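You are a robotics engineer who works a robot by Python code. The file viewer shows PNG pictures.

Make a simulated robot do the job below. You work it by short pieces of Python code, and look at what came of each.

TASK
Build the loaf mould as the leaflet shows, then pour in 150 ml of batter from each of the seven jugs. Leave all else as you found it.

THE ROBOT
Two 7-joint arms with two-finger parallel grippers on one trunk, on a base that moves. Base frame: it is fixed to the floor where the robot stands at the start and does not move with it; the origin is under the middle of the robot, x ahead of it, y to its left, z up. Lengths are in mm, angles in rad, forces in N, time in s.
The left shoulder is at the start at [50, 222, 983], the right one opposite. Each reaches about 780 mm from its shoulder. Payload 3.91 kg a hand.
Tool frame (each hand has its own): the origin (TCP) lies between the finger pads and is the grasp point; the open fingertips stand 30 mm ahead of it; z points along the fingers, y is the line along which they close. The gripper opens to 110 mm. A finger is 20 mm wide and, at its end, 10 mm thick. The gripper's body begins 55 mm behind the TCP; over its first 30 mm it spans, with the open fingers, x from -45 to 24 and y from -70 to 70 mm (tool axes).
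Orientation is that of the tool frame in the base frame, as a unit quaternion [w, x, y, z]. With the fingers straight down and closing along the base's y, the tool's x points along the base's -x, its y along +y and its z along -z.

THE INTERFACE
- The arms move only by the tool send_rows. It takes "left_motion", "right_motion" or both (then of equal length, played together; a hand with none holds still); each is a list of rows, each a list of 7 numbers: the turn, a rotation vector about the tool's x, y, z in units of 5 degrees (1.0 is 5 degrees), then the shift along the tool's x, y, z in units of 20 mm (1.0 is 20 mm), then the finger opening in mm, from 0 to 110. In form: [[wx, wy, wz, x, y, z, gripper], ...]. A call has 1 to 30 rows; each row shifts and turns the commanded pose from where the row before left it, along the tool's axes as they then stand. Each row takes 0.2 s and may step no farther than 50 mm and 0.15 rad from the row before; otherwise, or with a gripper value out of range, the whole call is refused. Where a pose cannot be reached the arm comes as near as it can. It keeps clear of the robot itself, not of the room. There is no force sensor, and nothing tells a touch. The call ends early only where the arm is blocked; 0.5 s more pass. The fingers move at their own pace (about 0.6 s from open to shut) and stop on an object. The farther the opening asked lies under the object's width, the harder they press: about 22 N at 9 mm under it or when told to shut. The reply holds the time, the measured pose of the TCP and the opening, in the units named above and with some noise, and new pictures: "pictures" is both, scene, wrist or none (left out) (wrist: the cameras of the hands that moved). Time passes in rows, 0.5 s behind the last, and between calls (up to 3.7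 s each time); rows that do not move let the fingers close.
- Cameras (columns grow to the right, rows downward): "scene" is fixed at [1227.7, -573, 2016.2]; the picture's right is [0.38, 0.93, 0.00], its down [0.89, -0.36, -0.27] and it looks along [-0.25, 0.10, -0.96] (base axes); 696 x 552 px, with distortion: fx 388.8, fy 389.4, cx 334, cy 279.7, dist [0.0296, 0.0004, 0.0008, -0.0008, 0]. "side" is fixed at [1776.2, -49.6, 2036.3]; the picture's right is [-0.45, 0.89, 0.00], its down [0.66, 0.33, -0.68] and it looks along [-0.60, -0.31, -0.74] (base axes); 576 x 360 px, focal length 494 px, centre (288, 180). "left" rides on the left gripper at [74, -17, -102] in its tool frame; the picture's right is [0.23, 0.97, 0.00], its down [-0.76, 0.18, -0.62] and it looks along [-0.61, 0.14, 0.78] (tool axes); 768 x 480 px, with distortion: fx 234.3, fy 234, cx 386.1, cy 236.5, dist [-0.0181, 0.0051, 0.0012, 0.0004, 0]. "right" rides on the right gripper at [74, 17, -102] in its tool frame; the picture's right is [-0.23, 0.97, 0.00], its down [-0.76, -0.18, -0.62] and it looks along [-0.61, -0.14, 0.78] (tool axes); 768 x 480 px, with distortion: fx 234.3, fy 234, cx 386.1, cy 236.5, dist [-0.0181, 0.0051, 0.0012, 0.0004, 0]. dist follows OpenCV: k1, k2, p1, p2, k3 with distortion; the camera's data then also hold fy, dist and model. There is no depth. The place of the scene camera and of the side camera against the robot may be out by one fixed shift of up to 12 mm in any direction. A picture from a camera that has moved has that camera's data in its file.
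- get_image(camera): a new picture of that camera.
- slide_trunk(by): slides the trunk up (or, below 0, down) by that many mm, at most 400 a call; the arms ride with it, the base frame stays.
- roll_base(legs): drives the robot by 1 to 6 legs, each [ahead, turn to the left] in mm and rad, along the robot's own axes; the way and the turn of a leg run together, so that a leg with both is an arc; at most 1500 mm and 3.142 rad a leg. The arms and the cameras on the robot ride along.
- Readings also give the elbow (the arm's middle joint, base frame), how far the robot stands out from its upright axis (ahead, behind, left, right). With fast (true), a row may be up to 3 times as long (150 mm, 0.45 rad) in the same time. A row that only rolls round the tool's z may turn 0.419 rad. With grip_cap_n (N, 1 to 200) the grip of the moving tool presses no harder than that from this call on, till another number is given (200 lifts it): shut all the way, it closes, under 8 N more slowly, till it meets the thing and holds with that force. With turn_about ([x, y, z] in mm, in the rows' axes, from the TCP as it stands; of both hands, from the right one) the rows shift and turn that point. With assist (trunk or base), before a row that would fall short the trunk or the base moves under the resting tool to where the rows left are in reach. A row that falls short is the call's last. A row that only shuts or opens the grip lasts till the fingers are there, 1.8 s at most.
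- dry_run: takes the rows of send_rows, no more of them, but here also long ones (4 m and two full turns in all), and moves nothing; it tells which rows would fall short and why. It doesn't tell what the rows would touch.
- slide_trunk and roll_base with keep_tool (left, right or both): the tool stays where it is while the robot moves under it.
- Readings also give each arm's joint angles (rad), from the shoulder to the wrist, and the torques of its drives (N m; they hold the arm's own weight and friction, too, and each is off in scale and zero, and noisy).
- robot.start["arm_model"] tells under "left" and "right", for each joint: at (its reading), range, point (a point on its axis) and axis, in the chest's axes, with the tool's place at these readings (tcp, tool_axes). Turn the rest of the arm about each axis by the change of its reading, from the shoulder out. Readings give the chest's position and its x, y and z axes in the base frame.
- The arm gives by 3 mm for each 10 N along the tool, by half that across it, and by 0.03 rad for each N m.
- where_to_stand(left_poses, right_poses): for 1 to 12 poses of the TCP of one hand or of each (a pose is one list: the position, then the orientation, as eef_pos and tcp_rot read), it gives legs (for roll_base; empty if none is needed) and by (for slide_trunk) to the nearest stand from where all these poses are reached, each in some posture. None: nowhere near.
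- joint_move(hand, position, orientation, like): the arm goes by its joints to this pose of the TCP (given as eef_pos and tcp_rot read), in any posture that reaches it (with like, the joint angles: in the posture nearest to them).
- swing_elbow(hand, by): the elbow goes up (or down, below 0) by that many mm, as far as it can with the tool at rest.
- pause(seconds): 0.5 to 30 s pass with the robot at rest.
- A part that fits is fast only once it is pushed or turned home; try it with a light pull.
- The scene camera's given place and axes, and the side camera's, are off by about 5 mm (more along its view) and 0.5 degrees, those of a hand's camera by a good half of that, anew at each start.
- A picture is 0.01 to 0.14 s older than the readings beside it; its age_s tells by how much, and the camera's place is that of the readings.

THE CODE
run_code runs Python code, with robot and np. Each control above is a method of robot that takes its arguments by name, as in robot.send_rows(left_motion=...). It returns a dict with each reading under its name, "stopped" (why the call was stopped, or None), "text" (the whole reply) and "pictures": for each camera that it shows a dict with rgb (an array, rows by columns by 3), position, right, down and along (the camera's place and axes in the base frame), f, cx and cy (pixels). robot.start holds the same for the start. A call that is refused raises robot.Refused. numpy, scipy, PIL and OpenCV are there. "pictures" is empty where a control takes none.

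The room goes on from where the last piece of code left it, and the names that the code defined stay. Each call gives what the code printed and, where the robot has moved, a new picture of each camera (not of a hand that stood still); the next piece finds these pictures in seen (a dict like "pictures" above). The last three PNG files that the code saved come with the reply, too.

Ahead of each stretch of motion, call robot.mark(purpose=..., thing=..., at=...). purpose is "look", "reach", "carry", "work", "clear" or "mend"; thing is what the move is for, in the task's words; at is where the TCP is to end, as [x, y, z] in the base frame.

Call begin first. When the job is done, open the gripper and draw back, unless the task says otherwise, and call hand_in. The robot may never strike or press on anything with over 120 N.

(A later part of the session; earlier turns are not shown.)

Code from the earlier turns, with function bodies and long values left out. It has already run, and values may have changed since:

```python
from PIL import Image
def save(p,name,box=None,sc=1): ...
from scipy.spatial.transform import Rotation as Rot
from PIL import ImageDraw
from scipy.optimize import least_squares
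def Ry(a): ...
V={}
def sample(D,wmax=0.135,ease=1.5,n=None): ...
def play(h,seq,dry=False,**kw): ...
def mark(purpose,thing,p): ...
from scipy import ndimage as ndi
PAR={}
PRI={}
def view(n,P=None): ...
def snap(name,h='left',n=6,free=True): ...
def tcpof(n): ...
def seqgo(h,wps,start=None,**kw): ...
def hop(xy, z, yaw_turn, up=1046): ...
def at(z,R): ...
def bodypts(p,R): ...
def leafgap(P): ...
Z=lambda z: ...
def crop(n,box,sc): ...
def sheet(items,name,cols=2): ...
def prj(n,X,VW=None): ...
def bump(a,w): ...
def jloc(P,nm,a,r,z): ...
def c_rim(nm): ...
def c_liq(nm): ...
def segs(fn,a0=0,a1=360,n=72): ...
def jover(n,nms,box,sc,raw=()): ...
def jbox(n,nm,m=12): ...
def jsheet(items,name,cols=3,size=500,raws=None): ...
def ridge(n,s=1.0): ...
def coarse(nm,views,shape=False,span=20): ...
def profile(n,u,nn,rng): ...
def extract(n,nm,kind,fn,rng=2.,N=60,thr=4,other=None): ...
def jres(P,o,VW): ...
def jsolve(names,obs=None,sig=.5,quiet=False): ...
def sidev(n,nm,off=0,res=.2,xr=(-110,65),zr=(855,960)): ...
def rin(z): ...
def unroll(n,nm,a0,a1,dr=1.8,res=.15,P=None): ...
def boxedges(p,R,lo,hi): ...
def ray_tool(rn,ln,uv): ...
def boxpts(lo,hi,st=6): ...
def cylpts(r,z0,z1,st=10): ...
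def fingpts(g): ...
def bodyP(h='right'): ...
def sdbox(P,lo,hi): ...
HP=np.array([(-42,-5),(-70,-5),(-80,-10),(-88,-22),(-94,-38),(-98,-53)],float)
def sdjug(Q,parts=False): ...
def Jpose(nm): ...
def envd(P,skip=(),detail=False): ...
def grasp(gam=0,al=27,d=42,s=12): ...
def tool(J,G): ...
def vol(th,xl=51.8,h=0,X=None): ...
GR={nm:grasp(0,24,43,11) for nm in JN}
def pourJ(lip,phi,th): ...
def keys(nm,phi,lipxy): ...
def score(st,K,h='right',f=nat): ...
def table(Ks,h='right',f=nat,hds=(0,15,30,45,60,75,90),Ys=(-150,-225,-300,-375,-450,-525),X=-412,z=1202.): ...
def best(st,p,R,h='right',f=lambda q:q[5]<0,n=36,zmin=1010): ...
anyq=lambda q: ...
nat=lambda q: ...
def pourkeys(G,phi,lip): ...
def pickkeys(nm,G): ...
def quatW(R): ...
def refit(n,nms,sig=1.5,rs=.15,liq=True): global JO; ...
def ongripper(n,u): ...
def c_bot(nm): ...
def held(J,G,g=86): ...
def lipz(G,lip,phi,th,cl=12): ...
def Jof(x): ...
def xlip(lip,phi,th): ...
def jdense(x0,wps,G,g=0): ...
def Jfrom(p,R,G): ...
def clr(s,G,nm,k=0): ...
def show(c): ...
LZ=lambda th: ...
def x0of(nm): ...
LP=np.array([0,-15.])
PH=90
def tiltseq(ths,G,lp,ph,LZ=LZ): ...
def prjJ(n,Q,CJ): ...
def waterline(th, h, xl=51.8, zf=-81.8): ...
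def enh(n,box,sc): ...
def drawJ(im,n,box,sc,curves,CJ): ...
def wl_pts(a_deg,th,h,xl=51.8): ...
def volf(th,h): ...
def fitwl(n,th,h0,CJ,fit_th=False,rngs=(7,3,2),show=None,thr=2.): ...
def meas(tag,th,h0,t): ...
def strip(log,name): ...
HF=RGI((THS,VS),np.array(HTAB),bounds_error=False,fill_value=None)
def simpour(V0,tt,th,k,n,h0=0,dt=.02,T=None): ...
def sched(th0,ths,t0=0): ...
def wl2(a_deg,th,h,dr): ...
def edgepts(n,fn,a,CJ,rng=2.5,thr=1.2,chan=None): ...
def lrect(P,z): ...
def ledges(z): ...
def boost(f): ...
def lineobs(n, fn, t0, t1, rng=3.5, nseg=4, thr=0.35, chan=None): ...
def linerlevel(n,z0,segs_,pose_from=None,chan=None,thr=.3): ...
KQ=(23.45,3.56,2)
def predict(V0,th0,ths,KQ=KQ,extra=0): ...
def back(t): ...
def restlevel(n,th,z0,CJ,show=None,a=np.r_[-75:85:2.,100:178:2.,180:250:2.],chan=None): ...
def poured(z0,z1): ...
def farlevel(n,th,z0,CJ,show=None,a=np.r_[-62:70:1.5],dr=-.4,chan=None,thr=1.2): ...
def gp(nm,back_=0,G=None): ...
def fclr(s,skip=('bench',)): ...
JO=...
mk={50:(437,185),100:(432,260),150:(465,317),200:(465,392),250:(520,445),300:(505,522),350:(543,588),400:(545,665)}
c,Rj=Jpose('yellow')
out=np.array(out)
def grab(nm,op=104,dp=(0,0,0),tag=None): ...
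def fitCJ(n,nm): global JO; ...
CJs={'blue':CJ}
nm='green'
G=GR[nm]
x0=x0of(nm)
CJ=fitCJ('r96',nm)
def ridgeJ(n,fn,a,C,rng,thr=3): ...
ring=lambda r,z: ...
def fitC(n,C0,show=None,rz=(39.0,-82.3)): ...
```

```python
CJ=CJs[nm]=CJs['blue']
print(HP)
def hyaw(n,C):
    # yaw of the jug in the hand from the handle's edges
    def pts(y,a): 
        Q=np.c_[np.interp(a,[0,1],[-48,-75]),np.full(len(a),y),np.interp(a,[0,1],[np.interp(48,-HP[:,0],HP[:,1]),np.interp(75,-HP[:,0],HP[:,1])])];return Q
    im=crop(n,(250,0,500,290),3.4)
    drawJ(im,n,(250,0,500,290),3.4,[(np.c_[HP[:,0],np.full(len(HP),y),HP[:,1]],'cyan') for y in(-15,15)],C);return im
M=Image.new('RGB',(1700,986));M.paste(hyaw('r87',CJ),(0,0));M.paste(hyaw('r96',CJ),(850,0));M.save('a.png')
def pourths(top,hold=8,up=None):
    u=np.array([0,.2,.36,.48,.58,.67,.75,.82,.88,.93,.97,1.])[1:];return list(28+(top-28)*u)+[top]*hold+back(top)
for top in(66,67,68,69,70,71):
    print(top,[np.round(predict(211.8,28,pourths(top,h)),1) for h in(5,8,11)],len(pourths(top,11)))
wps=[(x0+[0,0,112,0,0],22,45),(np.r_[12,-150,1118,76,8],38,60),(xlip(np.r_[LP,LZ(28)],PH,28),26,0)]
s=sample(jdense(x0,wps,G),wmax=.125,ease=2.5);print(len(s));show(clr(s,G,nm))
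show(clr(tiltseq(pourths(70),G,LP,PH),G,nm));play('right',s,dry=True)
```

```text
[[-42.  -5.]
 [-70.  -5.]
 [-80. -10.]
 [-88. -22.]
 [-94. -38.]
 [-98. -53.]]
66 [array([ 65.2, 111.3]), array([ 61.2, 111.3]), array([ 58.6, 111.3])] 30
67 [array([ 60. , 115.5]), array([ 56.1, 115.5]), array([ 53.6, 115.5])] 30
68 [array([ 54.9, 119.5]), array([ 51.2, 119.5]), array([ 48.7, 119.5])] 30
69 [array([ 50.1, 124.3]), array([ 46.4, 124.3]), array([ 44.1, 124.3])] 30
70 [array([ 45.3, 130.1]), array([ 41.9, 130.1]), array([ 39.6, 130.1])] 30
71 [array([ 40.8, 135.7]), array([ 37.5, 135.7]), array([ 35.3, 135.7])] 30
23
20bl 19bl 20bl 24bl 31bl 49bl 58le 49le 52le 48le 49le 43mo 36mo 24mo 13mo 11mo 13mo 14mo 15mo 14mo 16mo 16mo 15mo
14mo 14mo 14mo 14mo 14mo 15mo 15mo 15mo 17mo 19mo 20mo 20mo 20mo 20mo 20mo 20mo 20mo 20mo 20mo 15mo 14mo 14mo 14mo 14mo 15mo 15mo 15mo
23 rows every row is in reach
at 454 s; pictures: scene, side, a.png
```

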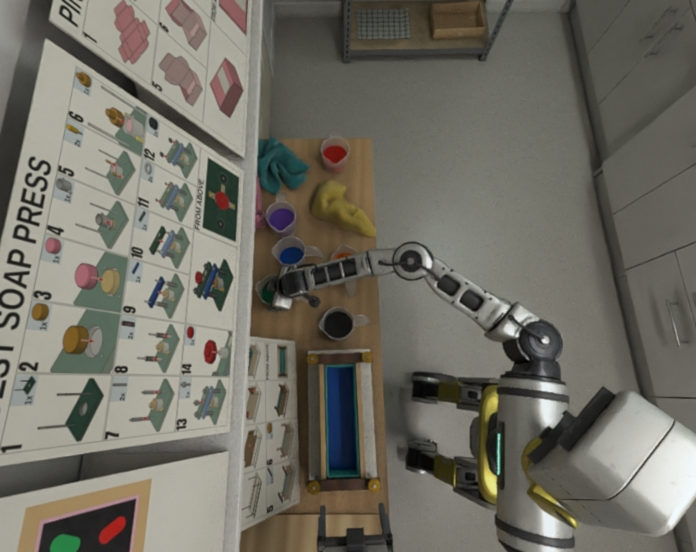

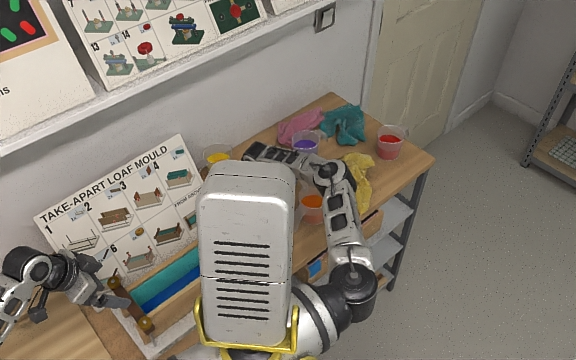

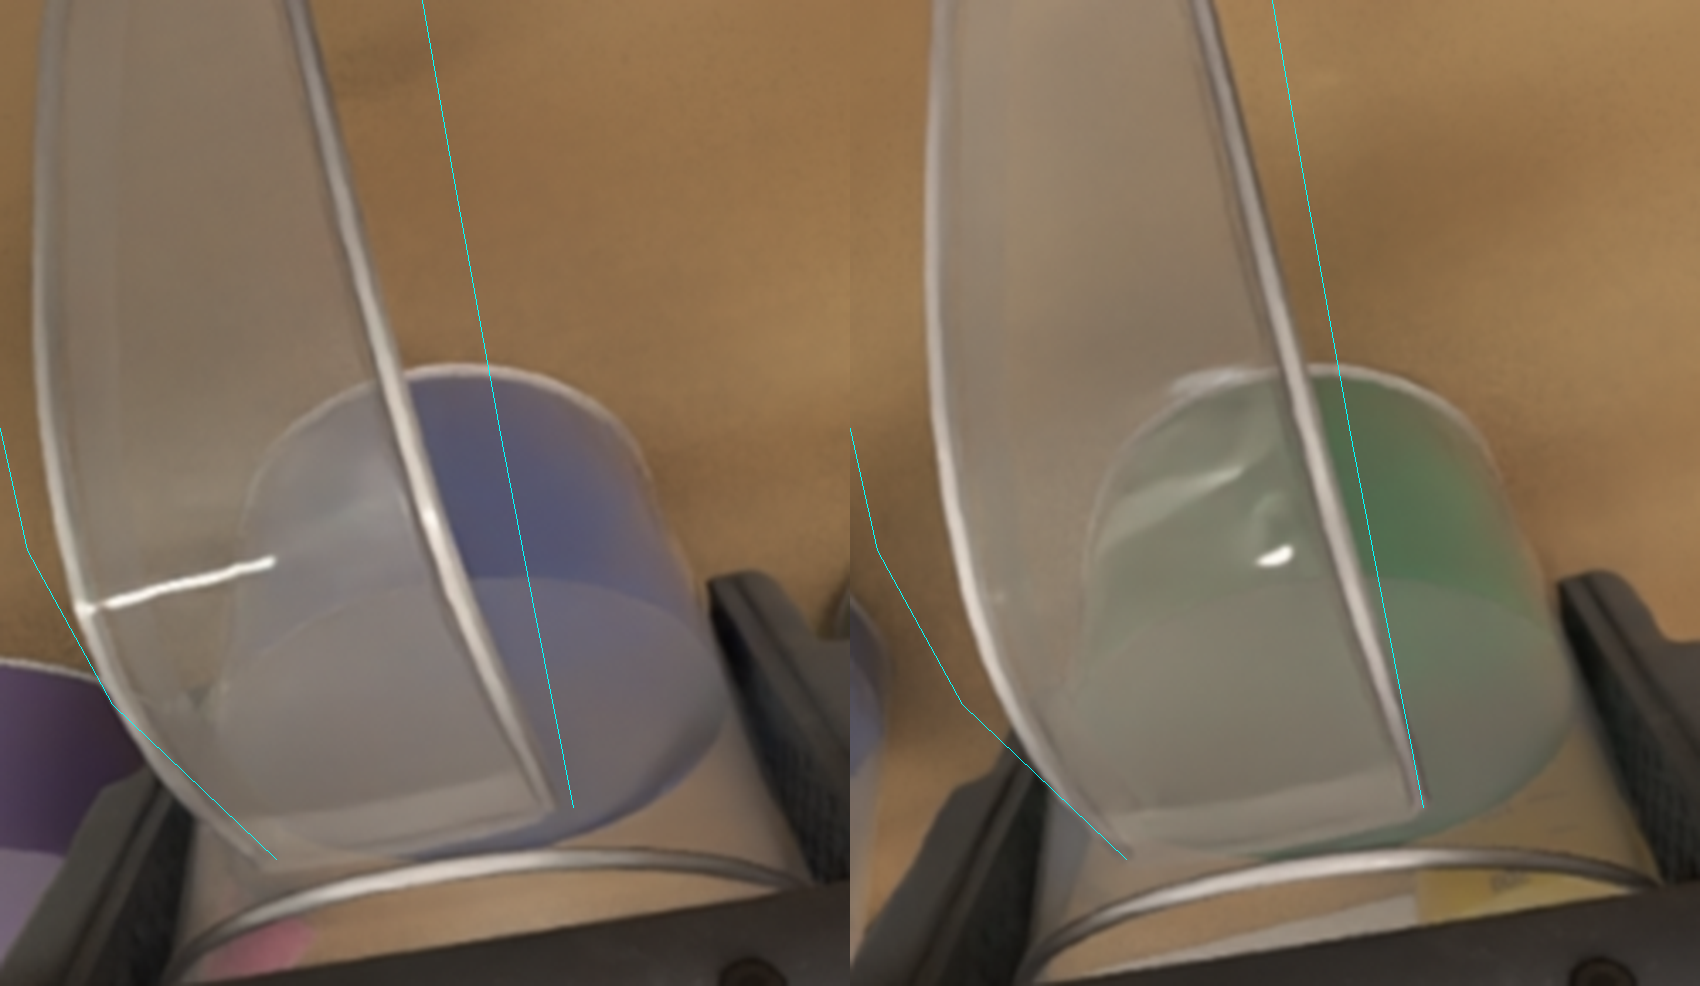

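```python
print([(t,round(float(HF((t,211.8))),1)) for t in range(28,56,3)])
from scipy.optimize import brentq
def design(Q,top,th0=28,V0=211.8,n=22):
    h=2+8*(Q/KQ[0])**(1/KQ[1]);ths=[];Vv=V0;t=th0
    for i in range(n):
        want=brentq(lambda a:float(HF((a,max(Vv,45))))-h,20,79) if float(HF((79,max(Vv,45))))>h else 79
        t=min(want,t+7.5,top);ths.append(t)
        tt,thh=sched(th0,ths,-.25);Vv=simpour(V0,tt,thh,*KQ,dt=.025)[1][-1]-Q*.1*(t>=want-1e-6)
    return ths
for Q in(45,55,65):
    for top in(66.5,67.5,68.5):
        t=design(Q,top);print(Q,top,np.round(t,1).tolist(),np.round(predict(211.8,28,t+back(top)),1),[round(predict(211.8,28,t+back(top),KQ=(k,3.56,2))[0],1) for k in(18,30)])
```

```text
[(28, -10.3), (31, -7.1), (34, -3.8), (37, -0.6), (40, 2.7), (43, 5.9), (46, 9.2), (49, 12.5), (52, 15.7), (55, 19.0)]
45 66.5 [35.5, 43.0, 48.2, 49.1, 50.0, 51.0, 51.9, 52.9, 53.9, 54.9, 55.9, 56.9, 58.0, 59.1, 60.2, 61.4, 62.6, 63.8, 65.1, 66.4, 66.5, 66.5] [68.5 39.6] [np.float64(72.3), np.float64(65.4)]
45 67.5 [35.5, 43.0, 48.2, 49.1, 50.0, 51.0, 51.9, 52.9, 53.9, 54.9, 55.9, 56.9, 58.0, 59.1, 60.2, 61.4, 62.6, 63.8, 65.1, 66.4, 67.5, 67.5] [65.8 39.6] [np.float64(69.5), np.float64(62.6)]
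45 68.5 [35.5, 43.0, 48.2, 49.1, 50.0, 51.0, 51.9, 52.9, 53.9, 54.9, 55.9, 56.9, 58.0, 59.1, 60.2, 61.4, 62.6, 63.8, 65.1, 66.4, 67.8, 68.5] [63.7 39.6] [np.float64(67.5), np.float64(60.5)]
55 66.5 [35.5, 43.0, 48.7, 49.8, 50.9, 52.0, 53.2, 54.4, 55.6, 56.8, 58.1, 59.4, 60.8, 62.2, 63.6, 65.2, 66.5, 66.5, 66.5, 66.5, 66.5, 66.5] [62.3 47.7] [np.float64(65.6), np.float64(59.5)]
55 67.5 [35.5, 43.0, 48.7, 49.8, 50.9, 52.0, 53.2, 54.4, 55.6, 56.8, 58.1, 59.4, 60.8, 62.2, 63.6, 65.2, 66.8, 67.5, 67.5, 67.5, 67.5, 67.5] [58.2 47.7] [np.float64(61.5), np.float64(55.5)]
55 68.5 [35.5, 43.0, 48.7, 49.8, 50.9, 52.0, 53.2, 54.4, 55.6, 56.8, 58.1, 59.4, 60.8, 62.2, 63.6, 65.2, 66.8, 68.4, 68.5, 68.5, 68.5, 68.5] [54.2 47.7] [np.float64(57.5), np.float64(51.5)]
65 66.5 [35.5, 43.0, 49.2, 50.4, 51.7, 53.0, 54.4, 55.8, 57.3, 58.8, 60.3, 61.9, 63.6, 65.4, 66.5, 66.5, 66.5, 66.5, 66.5, 66.5, 66.5, 66.5] [59.6 55.7] [np.float64(62.7), np.float64(57.1)]
65 67.5 [35.5, 43.0, 49.2, 50.4, 51.7, 53.0, 54.4, 55.8, 57.3, 58.8, 60.3, 61.9, 63.6, 65.4, 67.2, 67.5, 67.5, 67.5, 67.5, 67.5, 67.5, 67.5] [55.2 55.7] [np.float64(58.2), np.float64(52.6)]
65 68.5 [35.5, 43.0, 49.2, 50.4, 51.7, 53.0, 54.4, 55.8, 57.3, 58.8, 60.3, 61.9, 63.6, 65.4, 67.2, 68.5, 68.5, 68.5, 68.5, 68.5, 68.5, 68.5] [50.9 55.7] [np.float64(53.9), np.float64(48.4)]
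at 454 s; pictures: none, as the robot has not moved
```

```python
T65=[35.3,42.6,48.6,50.4,51.7,53.0,54.4,55.8,57.3,58.8,60.3,61.9,63.6,65.4,67.2,69,71]
def pths(top): return [min(t,top) for t in T65]+[top]*5+back(top)
top_=67.2;print(predict(211.8,28,pths(top_)),len(pths(top_)))
mark('carry','green jug',s[-1][0]);play('right',s)
snap('r97','right',4,free=False);snap('l97','left',4,free=False)
C=fitC('r97',CJ)
sp=tiltseq(pths(top_),G,LP,PH);play('right',sp,dry=True)
save(V['l97'],'a.png',(280,60,500,280),4)
```

```text
(np.float64(56.42199390321265), np.float64(57.14055225155903)) 30
right pos [  -0.7  -82.6 1047.3] ypr [90.08  3.88  0.23] grip 86.3 q [1.91, 0.46, -1.88, 1.74, 1.81, -1.43, -0.53] trq [15.23, -0.25, 6.63, -0.79, -0.07, -0.16, -0.01]
   err [-0.25  0.67  0.1 ] roterr [0.12 0.23 0.06] chest [-410.4   80.7 1202.9]
r97 read-cmd [-0.25  0.67  0.1 ] cam-cmd [-0.46 -0.69  0.05] rot [0.13 0.15 0.05]
l97 read-cmd [0.35 0.05 0.6 ] cam-cmd [1.37 0.27 2.48] rot [0.06 0.04 0.43]
r97 [-111.56   15.84   30.67] med 0.12 [25, 32]
30 rows every row is in reach
at 459 s; pictures: scene, right, side, a.png
```

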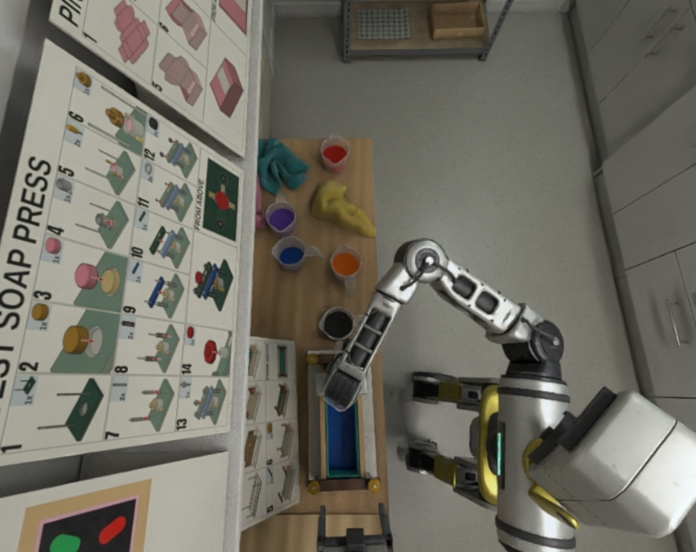

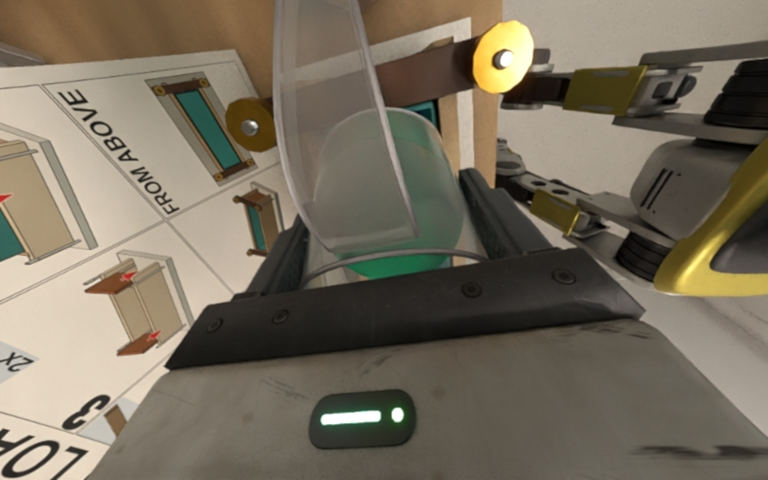

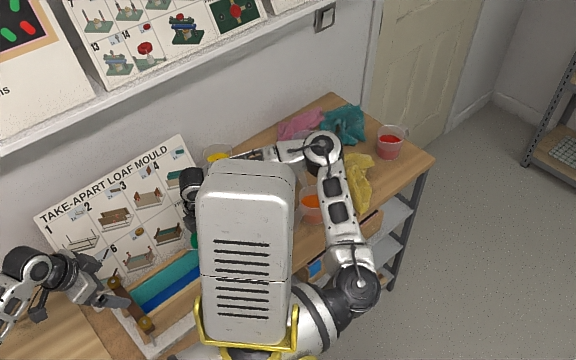

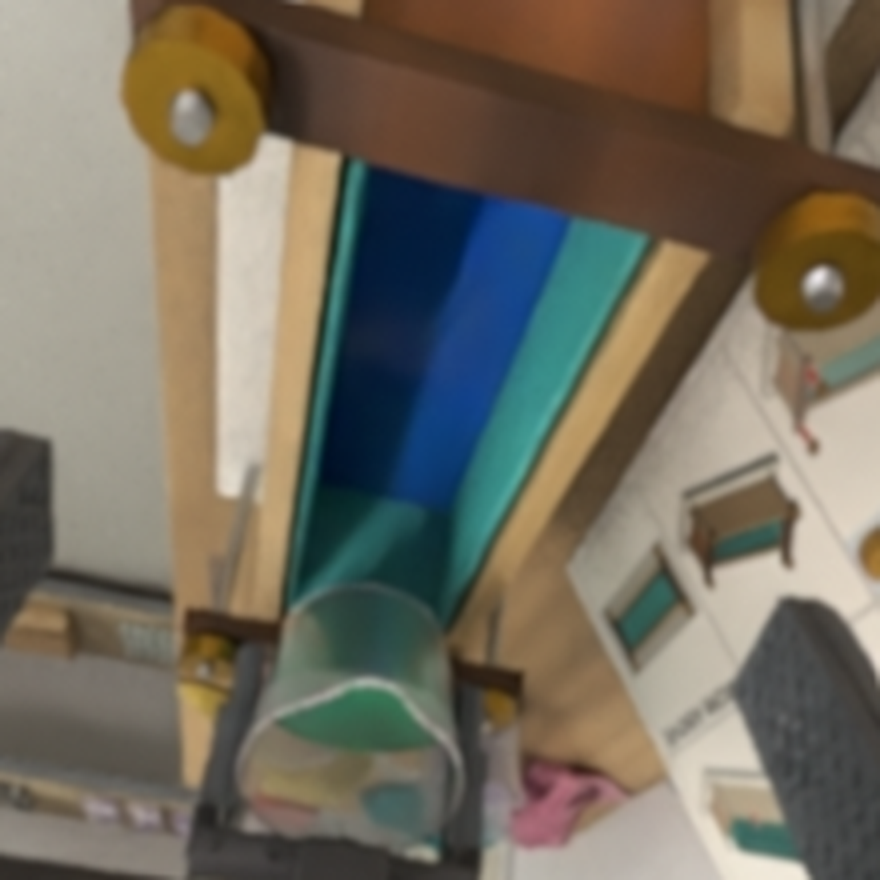

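```python
mark('work','green jug',sp[-1][0]);r=play('right',sp);print(r['text'][:200])
snap('r98','right',8,free=False);snap('l98','left',8,free=False)
C=fitC('r98',CJ)
z=farlevel('r98',15,-69,CJ,'a.png');print(poured(-38.8,z))
print('blue for comparison',poured(-38.8,farlevel('r93',15,-69,CJ)),poured(-38.8,farlevel('r92',15,-67,CJ)))
save(V['l98'],'b.png',(280,60,500,280),4)
```

```text
right pos [  -0.3  -80.5 1046.3] ypr [89.87 -9.16  0.27] grip 85.7 q [1.84, 0.59, -1.81, 1.77, 1.87, -1.31, -0.62] trq [13.69, -1.15, 6.44, -0.89, 0.15, -0.01, -0.02]
   err [0.15 0.53 0.86] roterr [ 0.16  0.26 -0.08] chest [-410.4   80.7 1203.3]
time: 465.8
left_eef_pos: [1480.2, -635.2, 1135.4]
left_tcp_rot: [-0.047, 0.951, -0.169, -0.255]
left_gripper_width: 109.6
left_joint angles: [1.682, 1.145, -1.347, 2.108, 1.984, -1.34, -0.393]
left_j
r98 read-cmd [0.15 0.53 0.86] cam-cmd [-0.07  0.42 -0.59] rot [ 0.1   0.27 -0.05]
l98 read-cmd [0.37 0.27 0.4 ] cam-cmd [1.24 0.64 2.38] rot [-0.03  0.13  0.34]
r98 [-106.18   14.72   27.5 ] med 0.1 [5, 1]
r98 level on axis -72.52 n 37 med 0.72
167.12455715655457
r93 level on axis -69.80 n 62 med 0.33
r92 level on axis -67.06 n 78 med 0.35
blue for comparison 154.25625300578076 141.1668569855573
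at 466 s; pictures: scene, right, side, a.png, b.png
```

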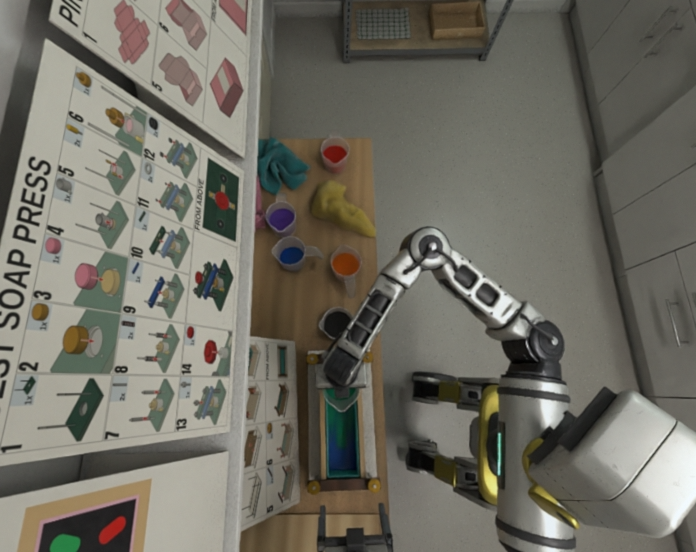

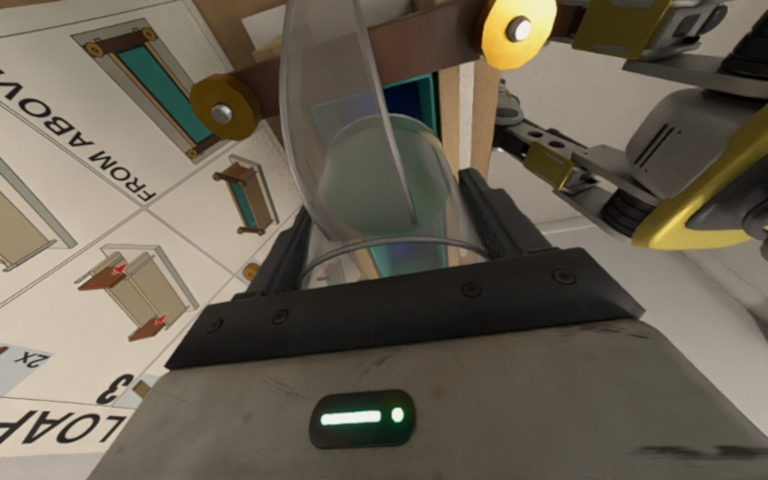

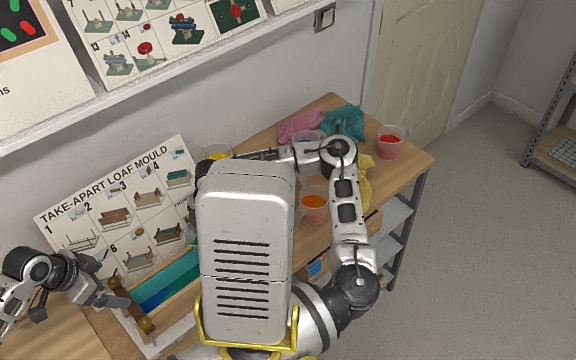

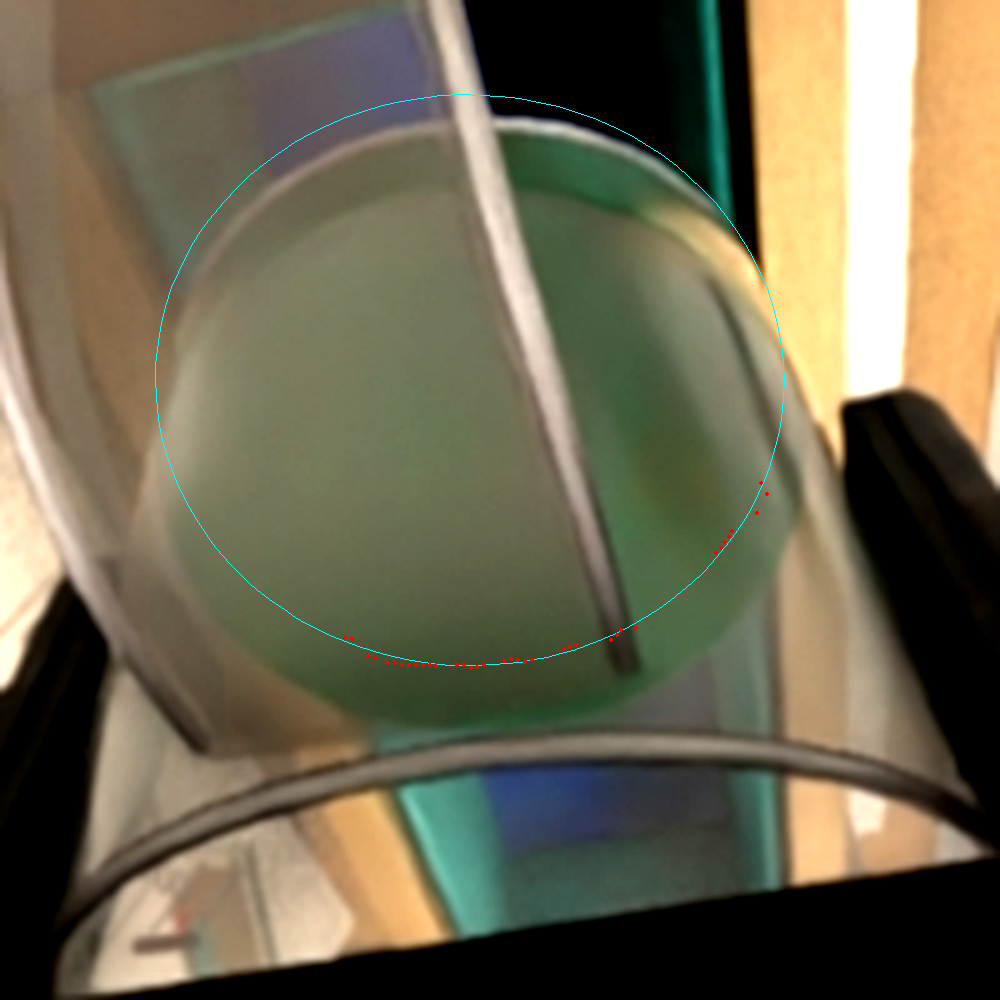

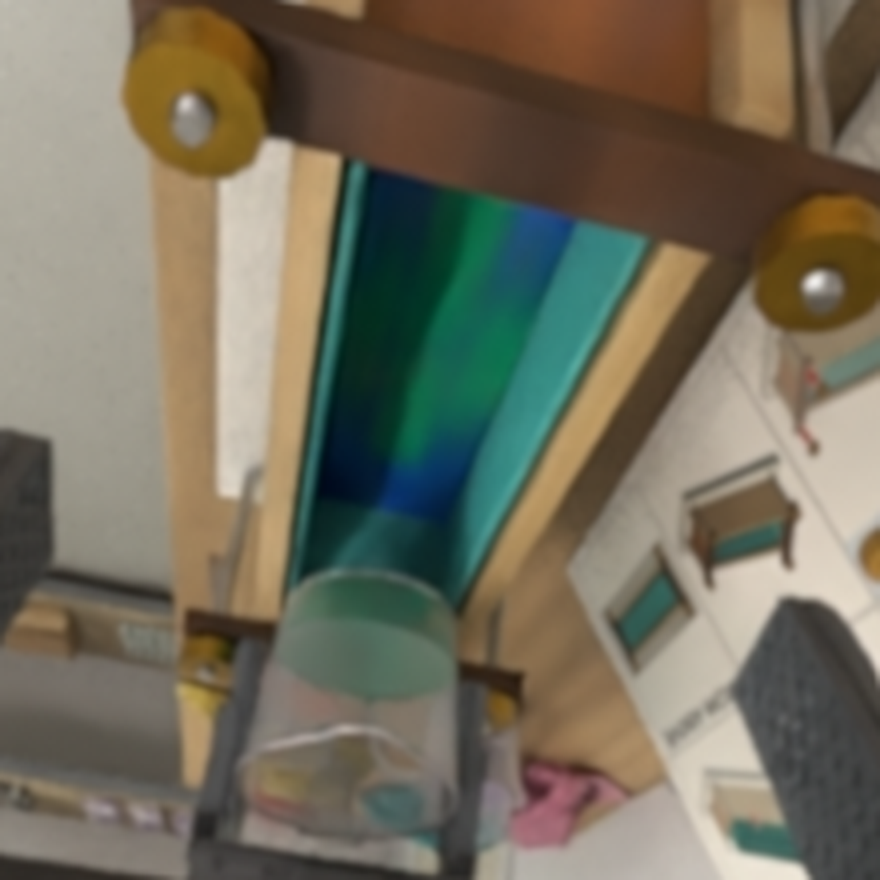

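```python
print(r['text'])
def Cslip(C0,x):
    # jug turned by x[3] deg about the pad axis (+: more tilted), shifted by x[:3]
    piv=np.array([0,0,-40.]);Rr=Ry(x[3]).T;return Rr@(C0[0]-piv)+piv+x[:3],Rr@C0[1]
def fitC4(n,C0,a0=0,show=None,rz=(39.0,-82.3),rngs=(6,3,2),extra=True):
    x=np.r_[0,0,0,a0].astype(float);F=[(ring(43.8,0),np.r_[100:262:2.5]),(ring(*rz),np.r_[115:250:3.])]
    for rng in rngs:
        O_=[ridgeJ(n,f,a,Cslip(C0,x),rng,thr=1.5) for f,a in F]
        res=lambda y:np.concatenate([((prjJ(n,f(o[0]),Cslip(C0,y))-o[1])*o[2]).sum(1) for (f,a),o in zip(F,O_) if len(o)]+[y[:3]/2])
        r=least_squares(res,x,loss='cauchy',f_scale=.3);x=r.x
    C=Cslip(C0,x);print(n,x.round(2),'med',np.median(np.abs(r.fun)).round(2),[len(o[0]) for o in O_])
    if show:
        box=(290,90,490,290);im=crop(n,box,5);drawJ(im,n,box,5,[(f(np.r_[0:361:3.]),'cyan') for f,a in F],C);d=ImageDraw.Draw(im)
        for o in O_:
            for u in o[1]: u=(u+.5-box[:2])*5;d.ellipse([u[0]-1.5,u[1]-1.5,u[0]+1.5,u[1]+1.5],fill='red')
        im.save(show)
    return C,x
for n in('r87','r88','r89','r91','r92','r93','r94','r96','r97'): fitC4(n,CJ)
for a0 in(-4,-6,-8): C,x=fitC4('r98',CJ,a0,'a.png')
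```

```text
time: 465.8
left_eef_pos: [1480.2, -635.2, 1135.4]
left_tcp_rot: [-0.047, 0.951, -0.169, -0.255]
left_gripper_width: 109.6
left_joint angles: [1.682, 1.145, -1.347, 2.108, 1.984, -1.34, -0.393]
left_joint torques: [11.77, -0.44, 6.31, -0.71, 0.26, 0.36, -0.05]
left_elbow: [1849.3, -635.6, 1222.9]
right_eef_pos: [1226.5, -554.8, 1046.3]
right_tcp_rot: [0.079, 0.178, 0.981, -0.012]
right_gripper_width: 85.7
right_joint angles: [1.838, 0.592, -1.813, 1.773, 1.868, -1.311, -0.618]
right_joint torques: [13.69, -1.15, 6.44, -0.89, 0.15, -0.01, -0.02]
right_elbow: [1050.3, -298.7, 1269.6]
right joints allow a turn about the tool's z of: [4.014, -2.443]
trunk travel left (down, up): [-445.0, 37.0]
robot x, y, heading: [1519.6, -227.4, -2.098]
stands out: [493.0, 293.0, 550.0, 437.0]
chest position: [1521.0, -226.9, 1203.3]
chest axes: [[-0.5029, -0.8643, -0.0001], [0.8643, -0.5029, 0.0], [-0.0001, -0.0001, 1.0]]
r87 [-1.64  0.31  1.36  0.54] med 0.12 [31, 38]
r88 [-0.97  0.15  0.65 -0.18] med 0.18 [29, 41]
r89 [-0.16  0.14 -0.64 -0.43] med 0.11 [28, 37]
r91 [-0.6   0.09  0.15 -0.68] med 0.12 [33, 37]
r92 [-0.63  0.06  0.18 -0.57] med 0.1 [29, 30]
r93 [-0.43 -0.01 -0.13 -0.81] med 0.1 [29, 29]
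r94 [-1.17  0.14  0.64 -0.15] med 0.19 [32, 41]
r96 [-3.24  0.52  3.32  1.76] med 0.29 [33, 42]
r97 [-0.7   0.02  0.34 -0.48] med 0.19 [29, 36]
r98 [-6.51  0.51  5.85 -2.74] med 0.14 [37, 38]
r98 [-2.12 -0.03  0.2  -5.47] med 0.2 [36, 36]
r98 [-3.62  0.16  3.26 -5.58] med 0.31 [33, 37]
at 466 s; pictures: a.png
```

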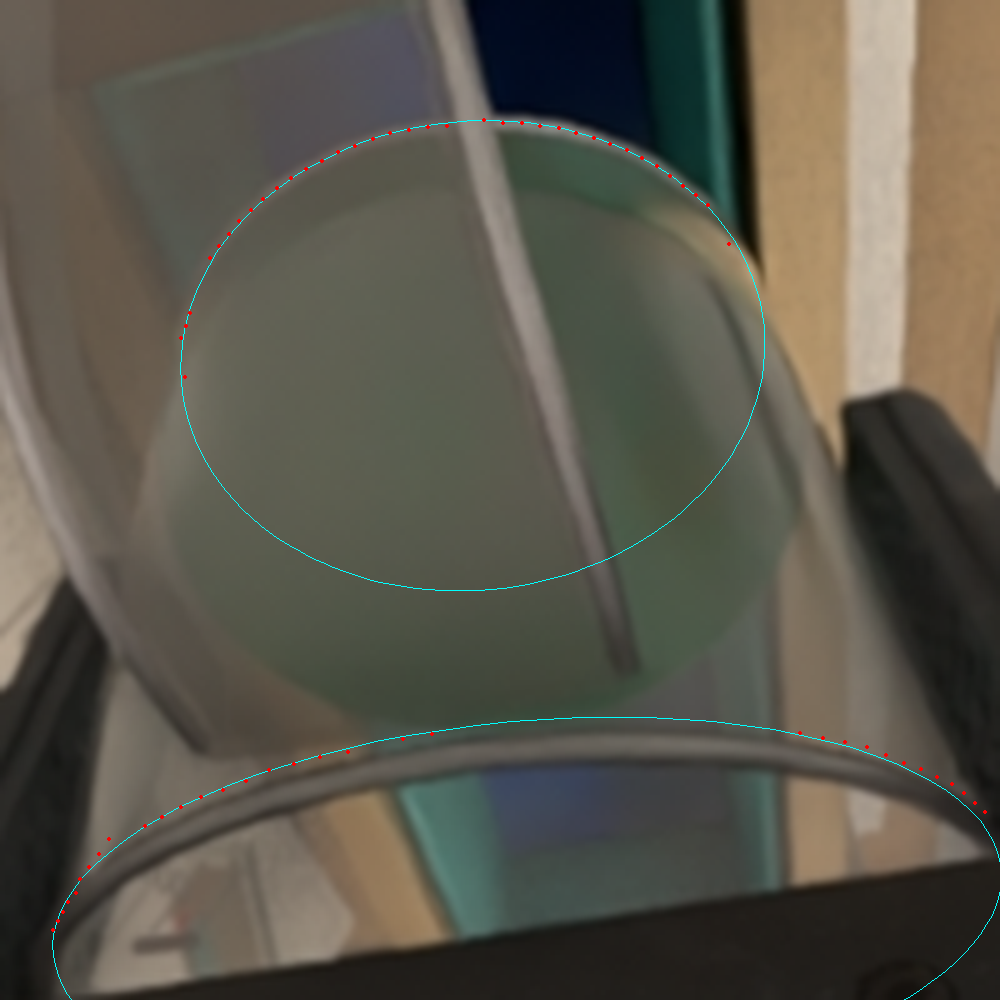

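```python
M=Image.new('RGB',(1600,800))
for i,n in enumerate(('l93','l98')): M.paste(crop(n,(330,195,410,275),10),(800*i,0))
M.save('a.png')
M=Image.new('RGB',(1600,928))
for i,n in enumerate(('r93','r98')): M.paste(crop(n,(250,0,500,290),3.2),(800*i,0))
M.save('b.png')
```

```text
at 466 s; pictures: a.png, b.png
```

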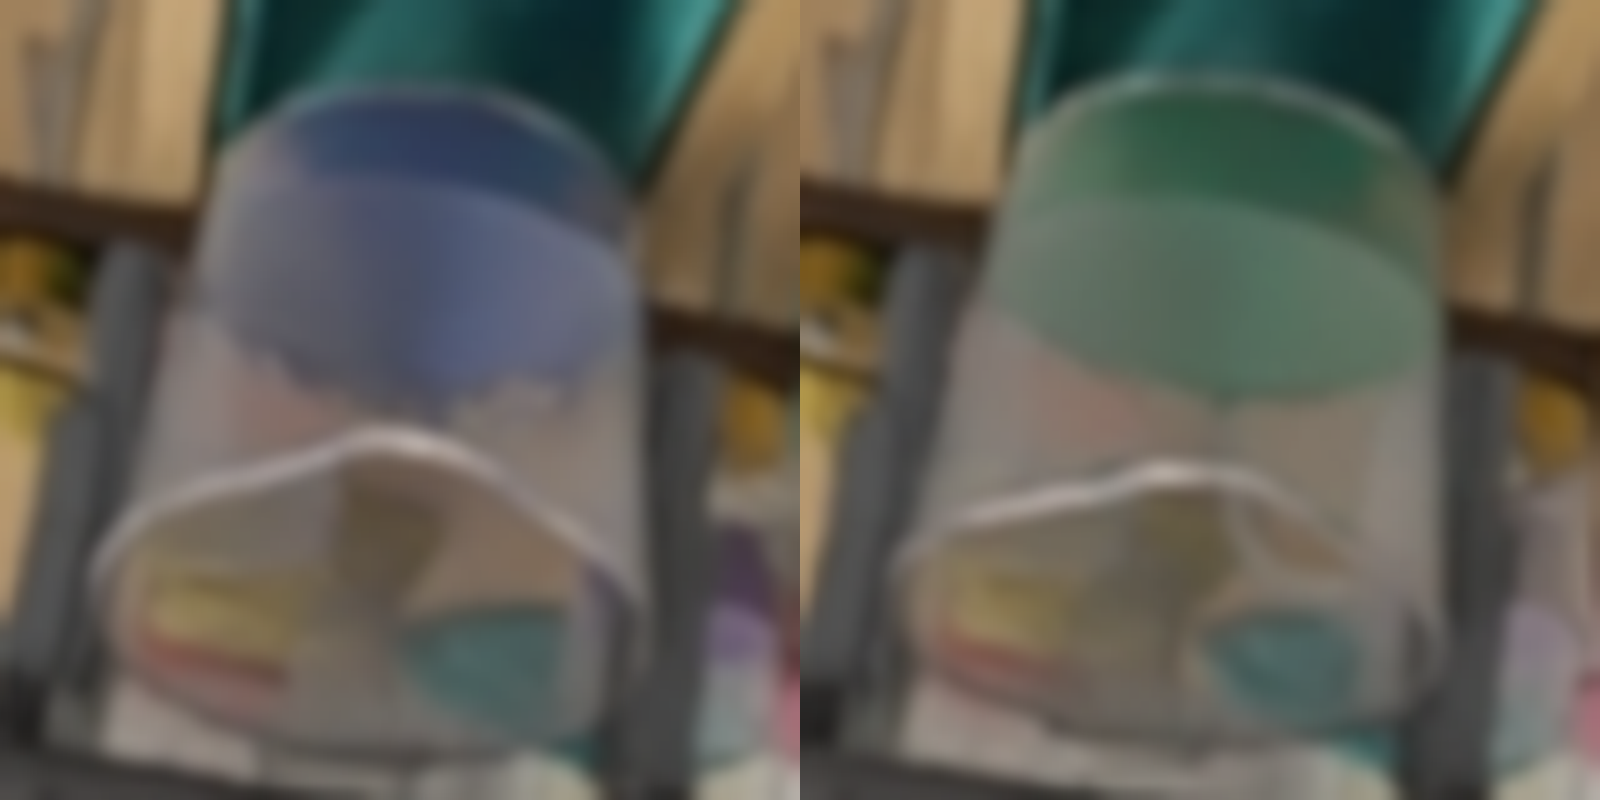

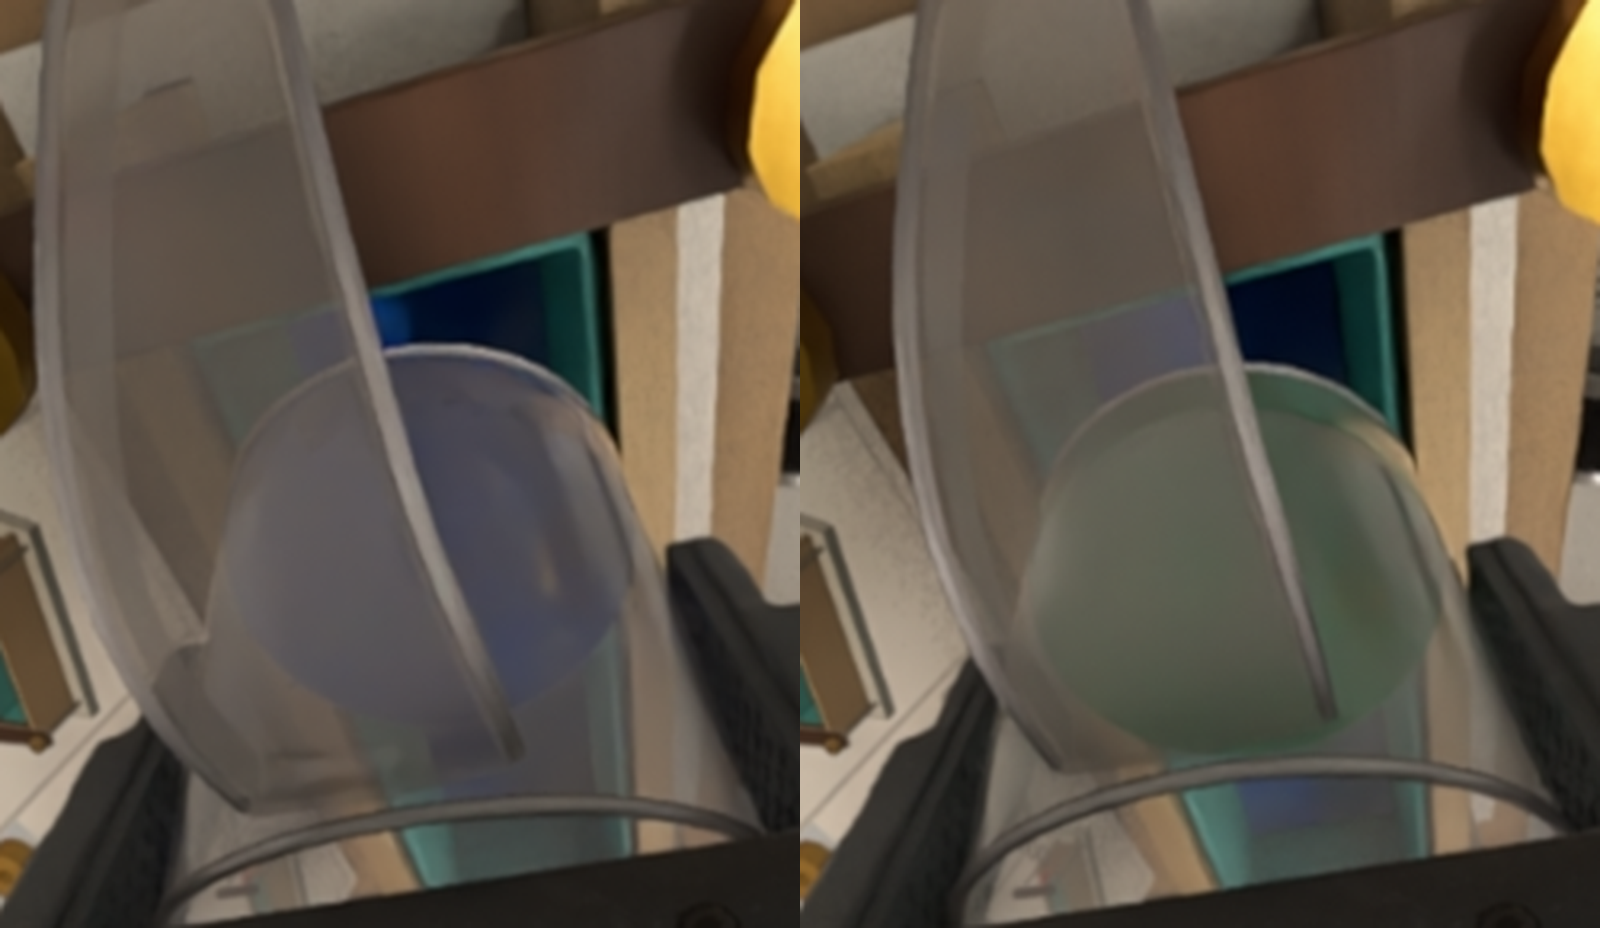

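```python
def rimJ(a):
    js=PAR['js'];r=js[1]+js[2]*bump(a,js[3]);return np.c_[r*np.cos(np.radians(a)),r*np.sin(np.radians(a)),js[4]*bump(a,js[3])]
def ridge2(n,fn,a,C,rng,thr=1.,sg=9,mask=True):
    U=prjJ(n,fn(a),C);U2=prjJ(n,fn(a+.3),C);o=[]
    for ai,u,u2 in zip(a,U,U2):
        if mask and n[0]=='r' and ongripper(n,u+[0,3]): continue
        d=(u2-u)/np.linalg.norm(u2-u);nn=np.array([-d[1],d[0]]);s_,pr=profile(n,u,nn,rng)
        g=-ndi.gaussian_filter1d(pr.min(1),sg,order=2,mode='nearest')*100;i=15+np.argmax(g[15:-15])
        if g[i]>thr and 15<i<len(s_)-16: o.append((ai,u+s_[i]*nn,nn))
    return [np.array(x) for x in zip(*o)]
FOOT=ring(39,-82.3)
def CLof(n,J): o,Rc=view(n);return J[1].T@(o-J[0]),J[1].T@Rc
def fitviews(items,x0_,prior,rngs=(3,2,1.5),show=None):
    # items: (view, pose function of x, [(curve, angles)])
    x=np.array(x0_,float)
    for rng in rngs:
        O_=[(n,cf,f,ridge2(n,f,a,cf(x),rng,sg=12 if n[0]=='r' else 9)) for n,cf,F in items for f,a in F];O_=[o for o in O_ if len(o[3])]
        res=lambda y:np.concatenate([((prjJ(n,f(o[0]),cf(y))-o[1])*o[2]).sum(1) for n,cf,f,o in O_]+[prior(y)])
        r=least_squares(res,x,loss='cauchy',f_scale=.3);x=r.x
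    print([i[0] for i in items],x.round(2),'med',np.median(np.abs(r.fun)).round(2),[len(o[3][0]) for o in O_])
    if show:
        M=Image.new('RGB',(800*len(items),800))
        for k,(n,cf,F) in enumerate(items):
            u=prjJ(n,np.array([[0,0,-40.]]),cf(x))[0];box=(290,90,490,290) if n[0]=='r' else tuple(int(v) for v in np.r_[np.round(u)-50,np.round(u)+50]);sc=800/(box[2]-box[0])
            im=crop(n,box,sc);drawJ(im,n,box,sc,[(f(np.r_[0:361:3.]),'cyan') for f,a in F],cf(x));d=ImageDraw.Draw(im)
            for n_,_,f,o in O_:
                if n_==n:
                    for u in o[1]: u=(u+.5-box[:2])*sc;d.ellipse([u[0]-1.5,u[1]-1.5,u[0]+1.5,u[1]+1.5],fill='red')
            M.paste(im,(800*k,0))
        M.save(show)
    return x
FL=[(rimJ,np.r_[-80:81:5.]),(FOOT,np.r_[-55:56:6.])];FR=[(ring(43.8,0),np.r_[110:255:3.]),(FOOT,np.r_[115:250:3.])]
J15=pourJ(np.r_[LP,LZ(15)],PH,15);CL=CLof('l93',J15)
xl=fitviews([('l93',lambda x:(CL[0]+x,CL[1]),FL)],[0,0,0],lambda y:y/10,show='a.png')
CR93=fitC('r93',CJ);CL=(CL[0]+xl,CL[1])
x=fitviews([('r98',lambda x:Cslip(CR93,x),FR),('l98',lambda x:Cslip(CL,x),FL)],[0,0,0,-4.5],lambda y:y[:3]/3,rngs=(4,2,1.5),show='b.png')
```

```text
['l93'] [-1.59  0.75  2.32] med 0.21 [33, 19]
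r93 [-111.63   15.97   30.65] med 0.14 [25, 26]
['r98', 'l98'] [-1.52 -0.11 -0.01 -5.  ] med 0.19 [31, 36, 30, 19]
at 466 s; pictures: a.png, b.png
```

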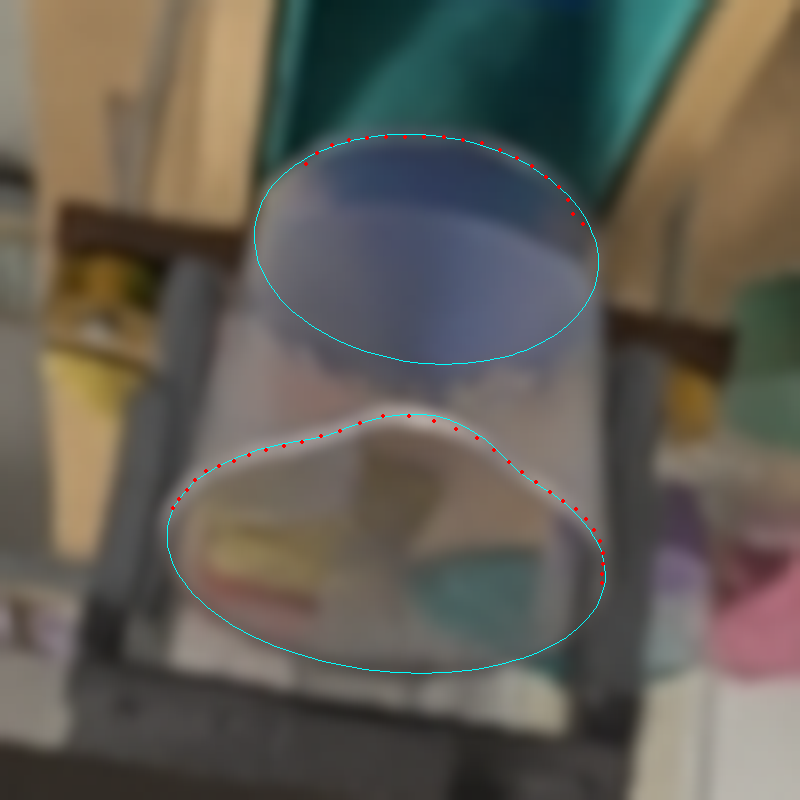

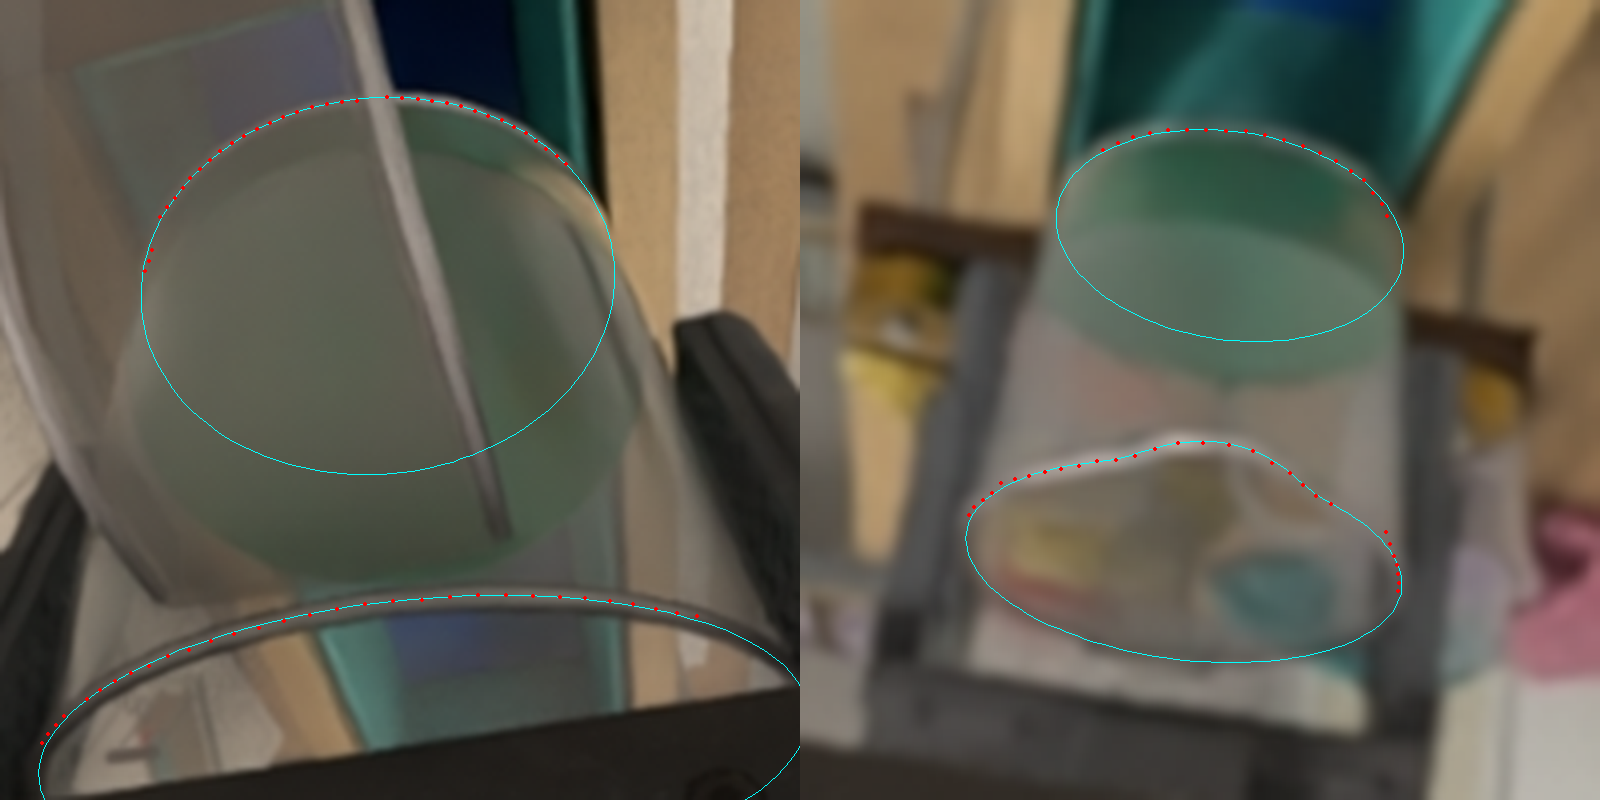

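```python
xs_=x.copy();Cg=Cslip(CJ,xs_);CLg=Cslip(CL,xs_)
z=farlevel('r98',10,-63.5,Cg,'a.png');print(poured(-38.8,z))
def level2(n,th,z0,C,a,dr=-.4,thr=1.2,rngs=(4,2,1.5),show=None):
    t=np.radians(th);x=np.array([z0*np.cos(t)+51.8*np.sin(t)])
    for rng in rngs:
        A,UV,NN=edgepts(n,lambda a:wl2(a,th,x[0],dr),a,C,rng=rng,thr=thr)
        r=least_squares(lambda y:((prjJ(n,wl2(A,th,y[0],dr),C)-UV)*NN).sum(1),x,loss='cauchy',f_scale=.3);x=r.x
    return round(wl2(np.array([90.]),th,x[0],dr)[0][2],2),len(A)
print('near edge',level2('r98',10,-63.5,Cg,np.r_[140:230:2.],thr=.6))
print('left cam green',level2('l98',10,-63.5,CLg,np.r_[-50:51:4.]),level2('l98',10,-63.5,CLg,np.r_[130:231:4.]))
print('left cam blue',level2('l93',15,-69.5,CL,np.r_[-50:51:4.]))
for sl in(4,5,6): print(sl,predict(211.8,28,[t-(sl if i>2 else 0) for i,t in enumerate(pths(67.2))]))
```

```text
r98 level on axis -63.38 n 75 med 0.39
123.41857978241453
near edge (np.float64(-62.6), 39)
left cam green (np.float64(-64.59), 26) (np.float64(-62.76), 26)
left cam blue (np.float64(-72.31), 25)
4 (np.float64(78.22324754234664), np.float64(58.255037172498305))
5 (np.float64(84.12895208186431), np.float64(59.51640629478504))
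6 (np.float64(90.25650785995427), np.float64(60.75809584165427))
at 466 s; pictures: a.png
```

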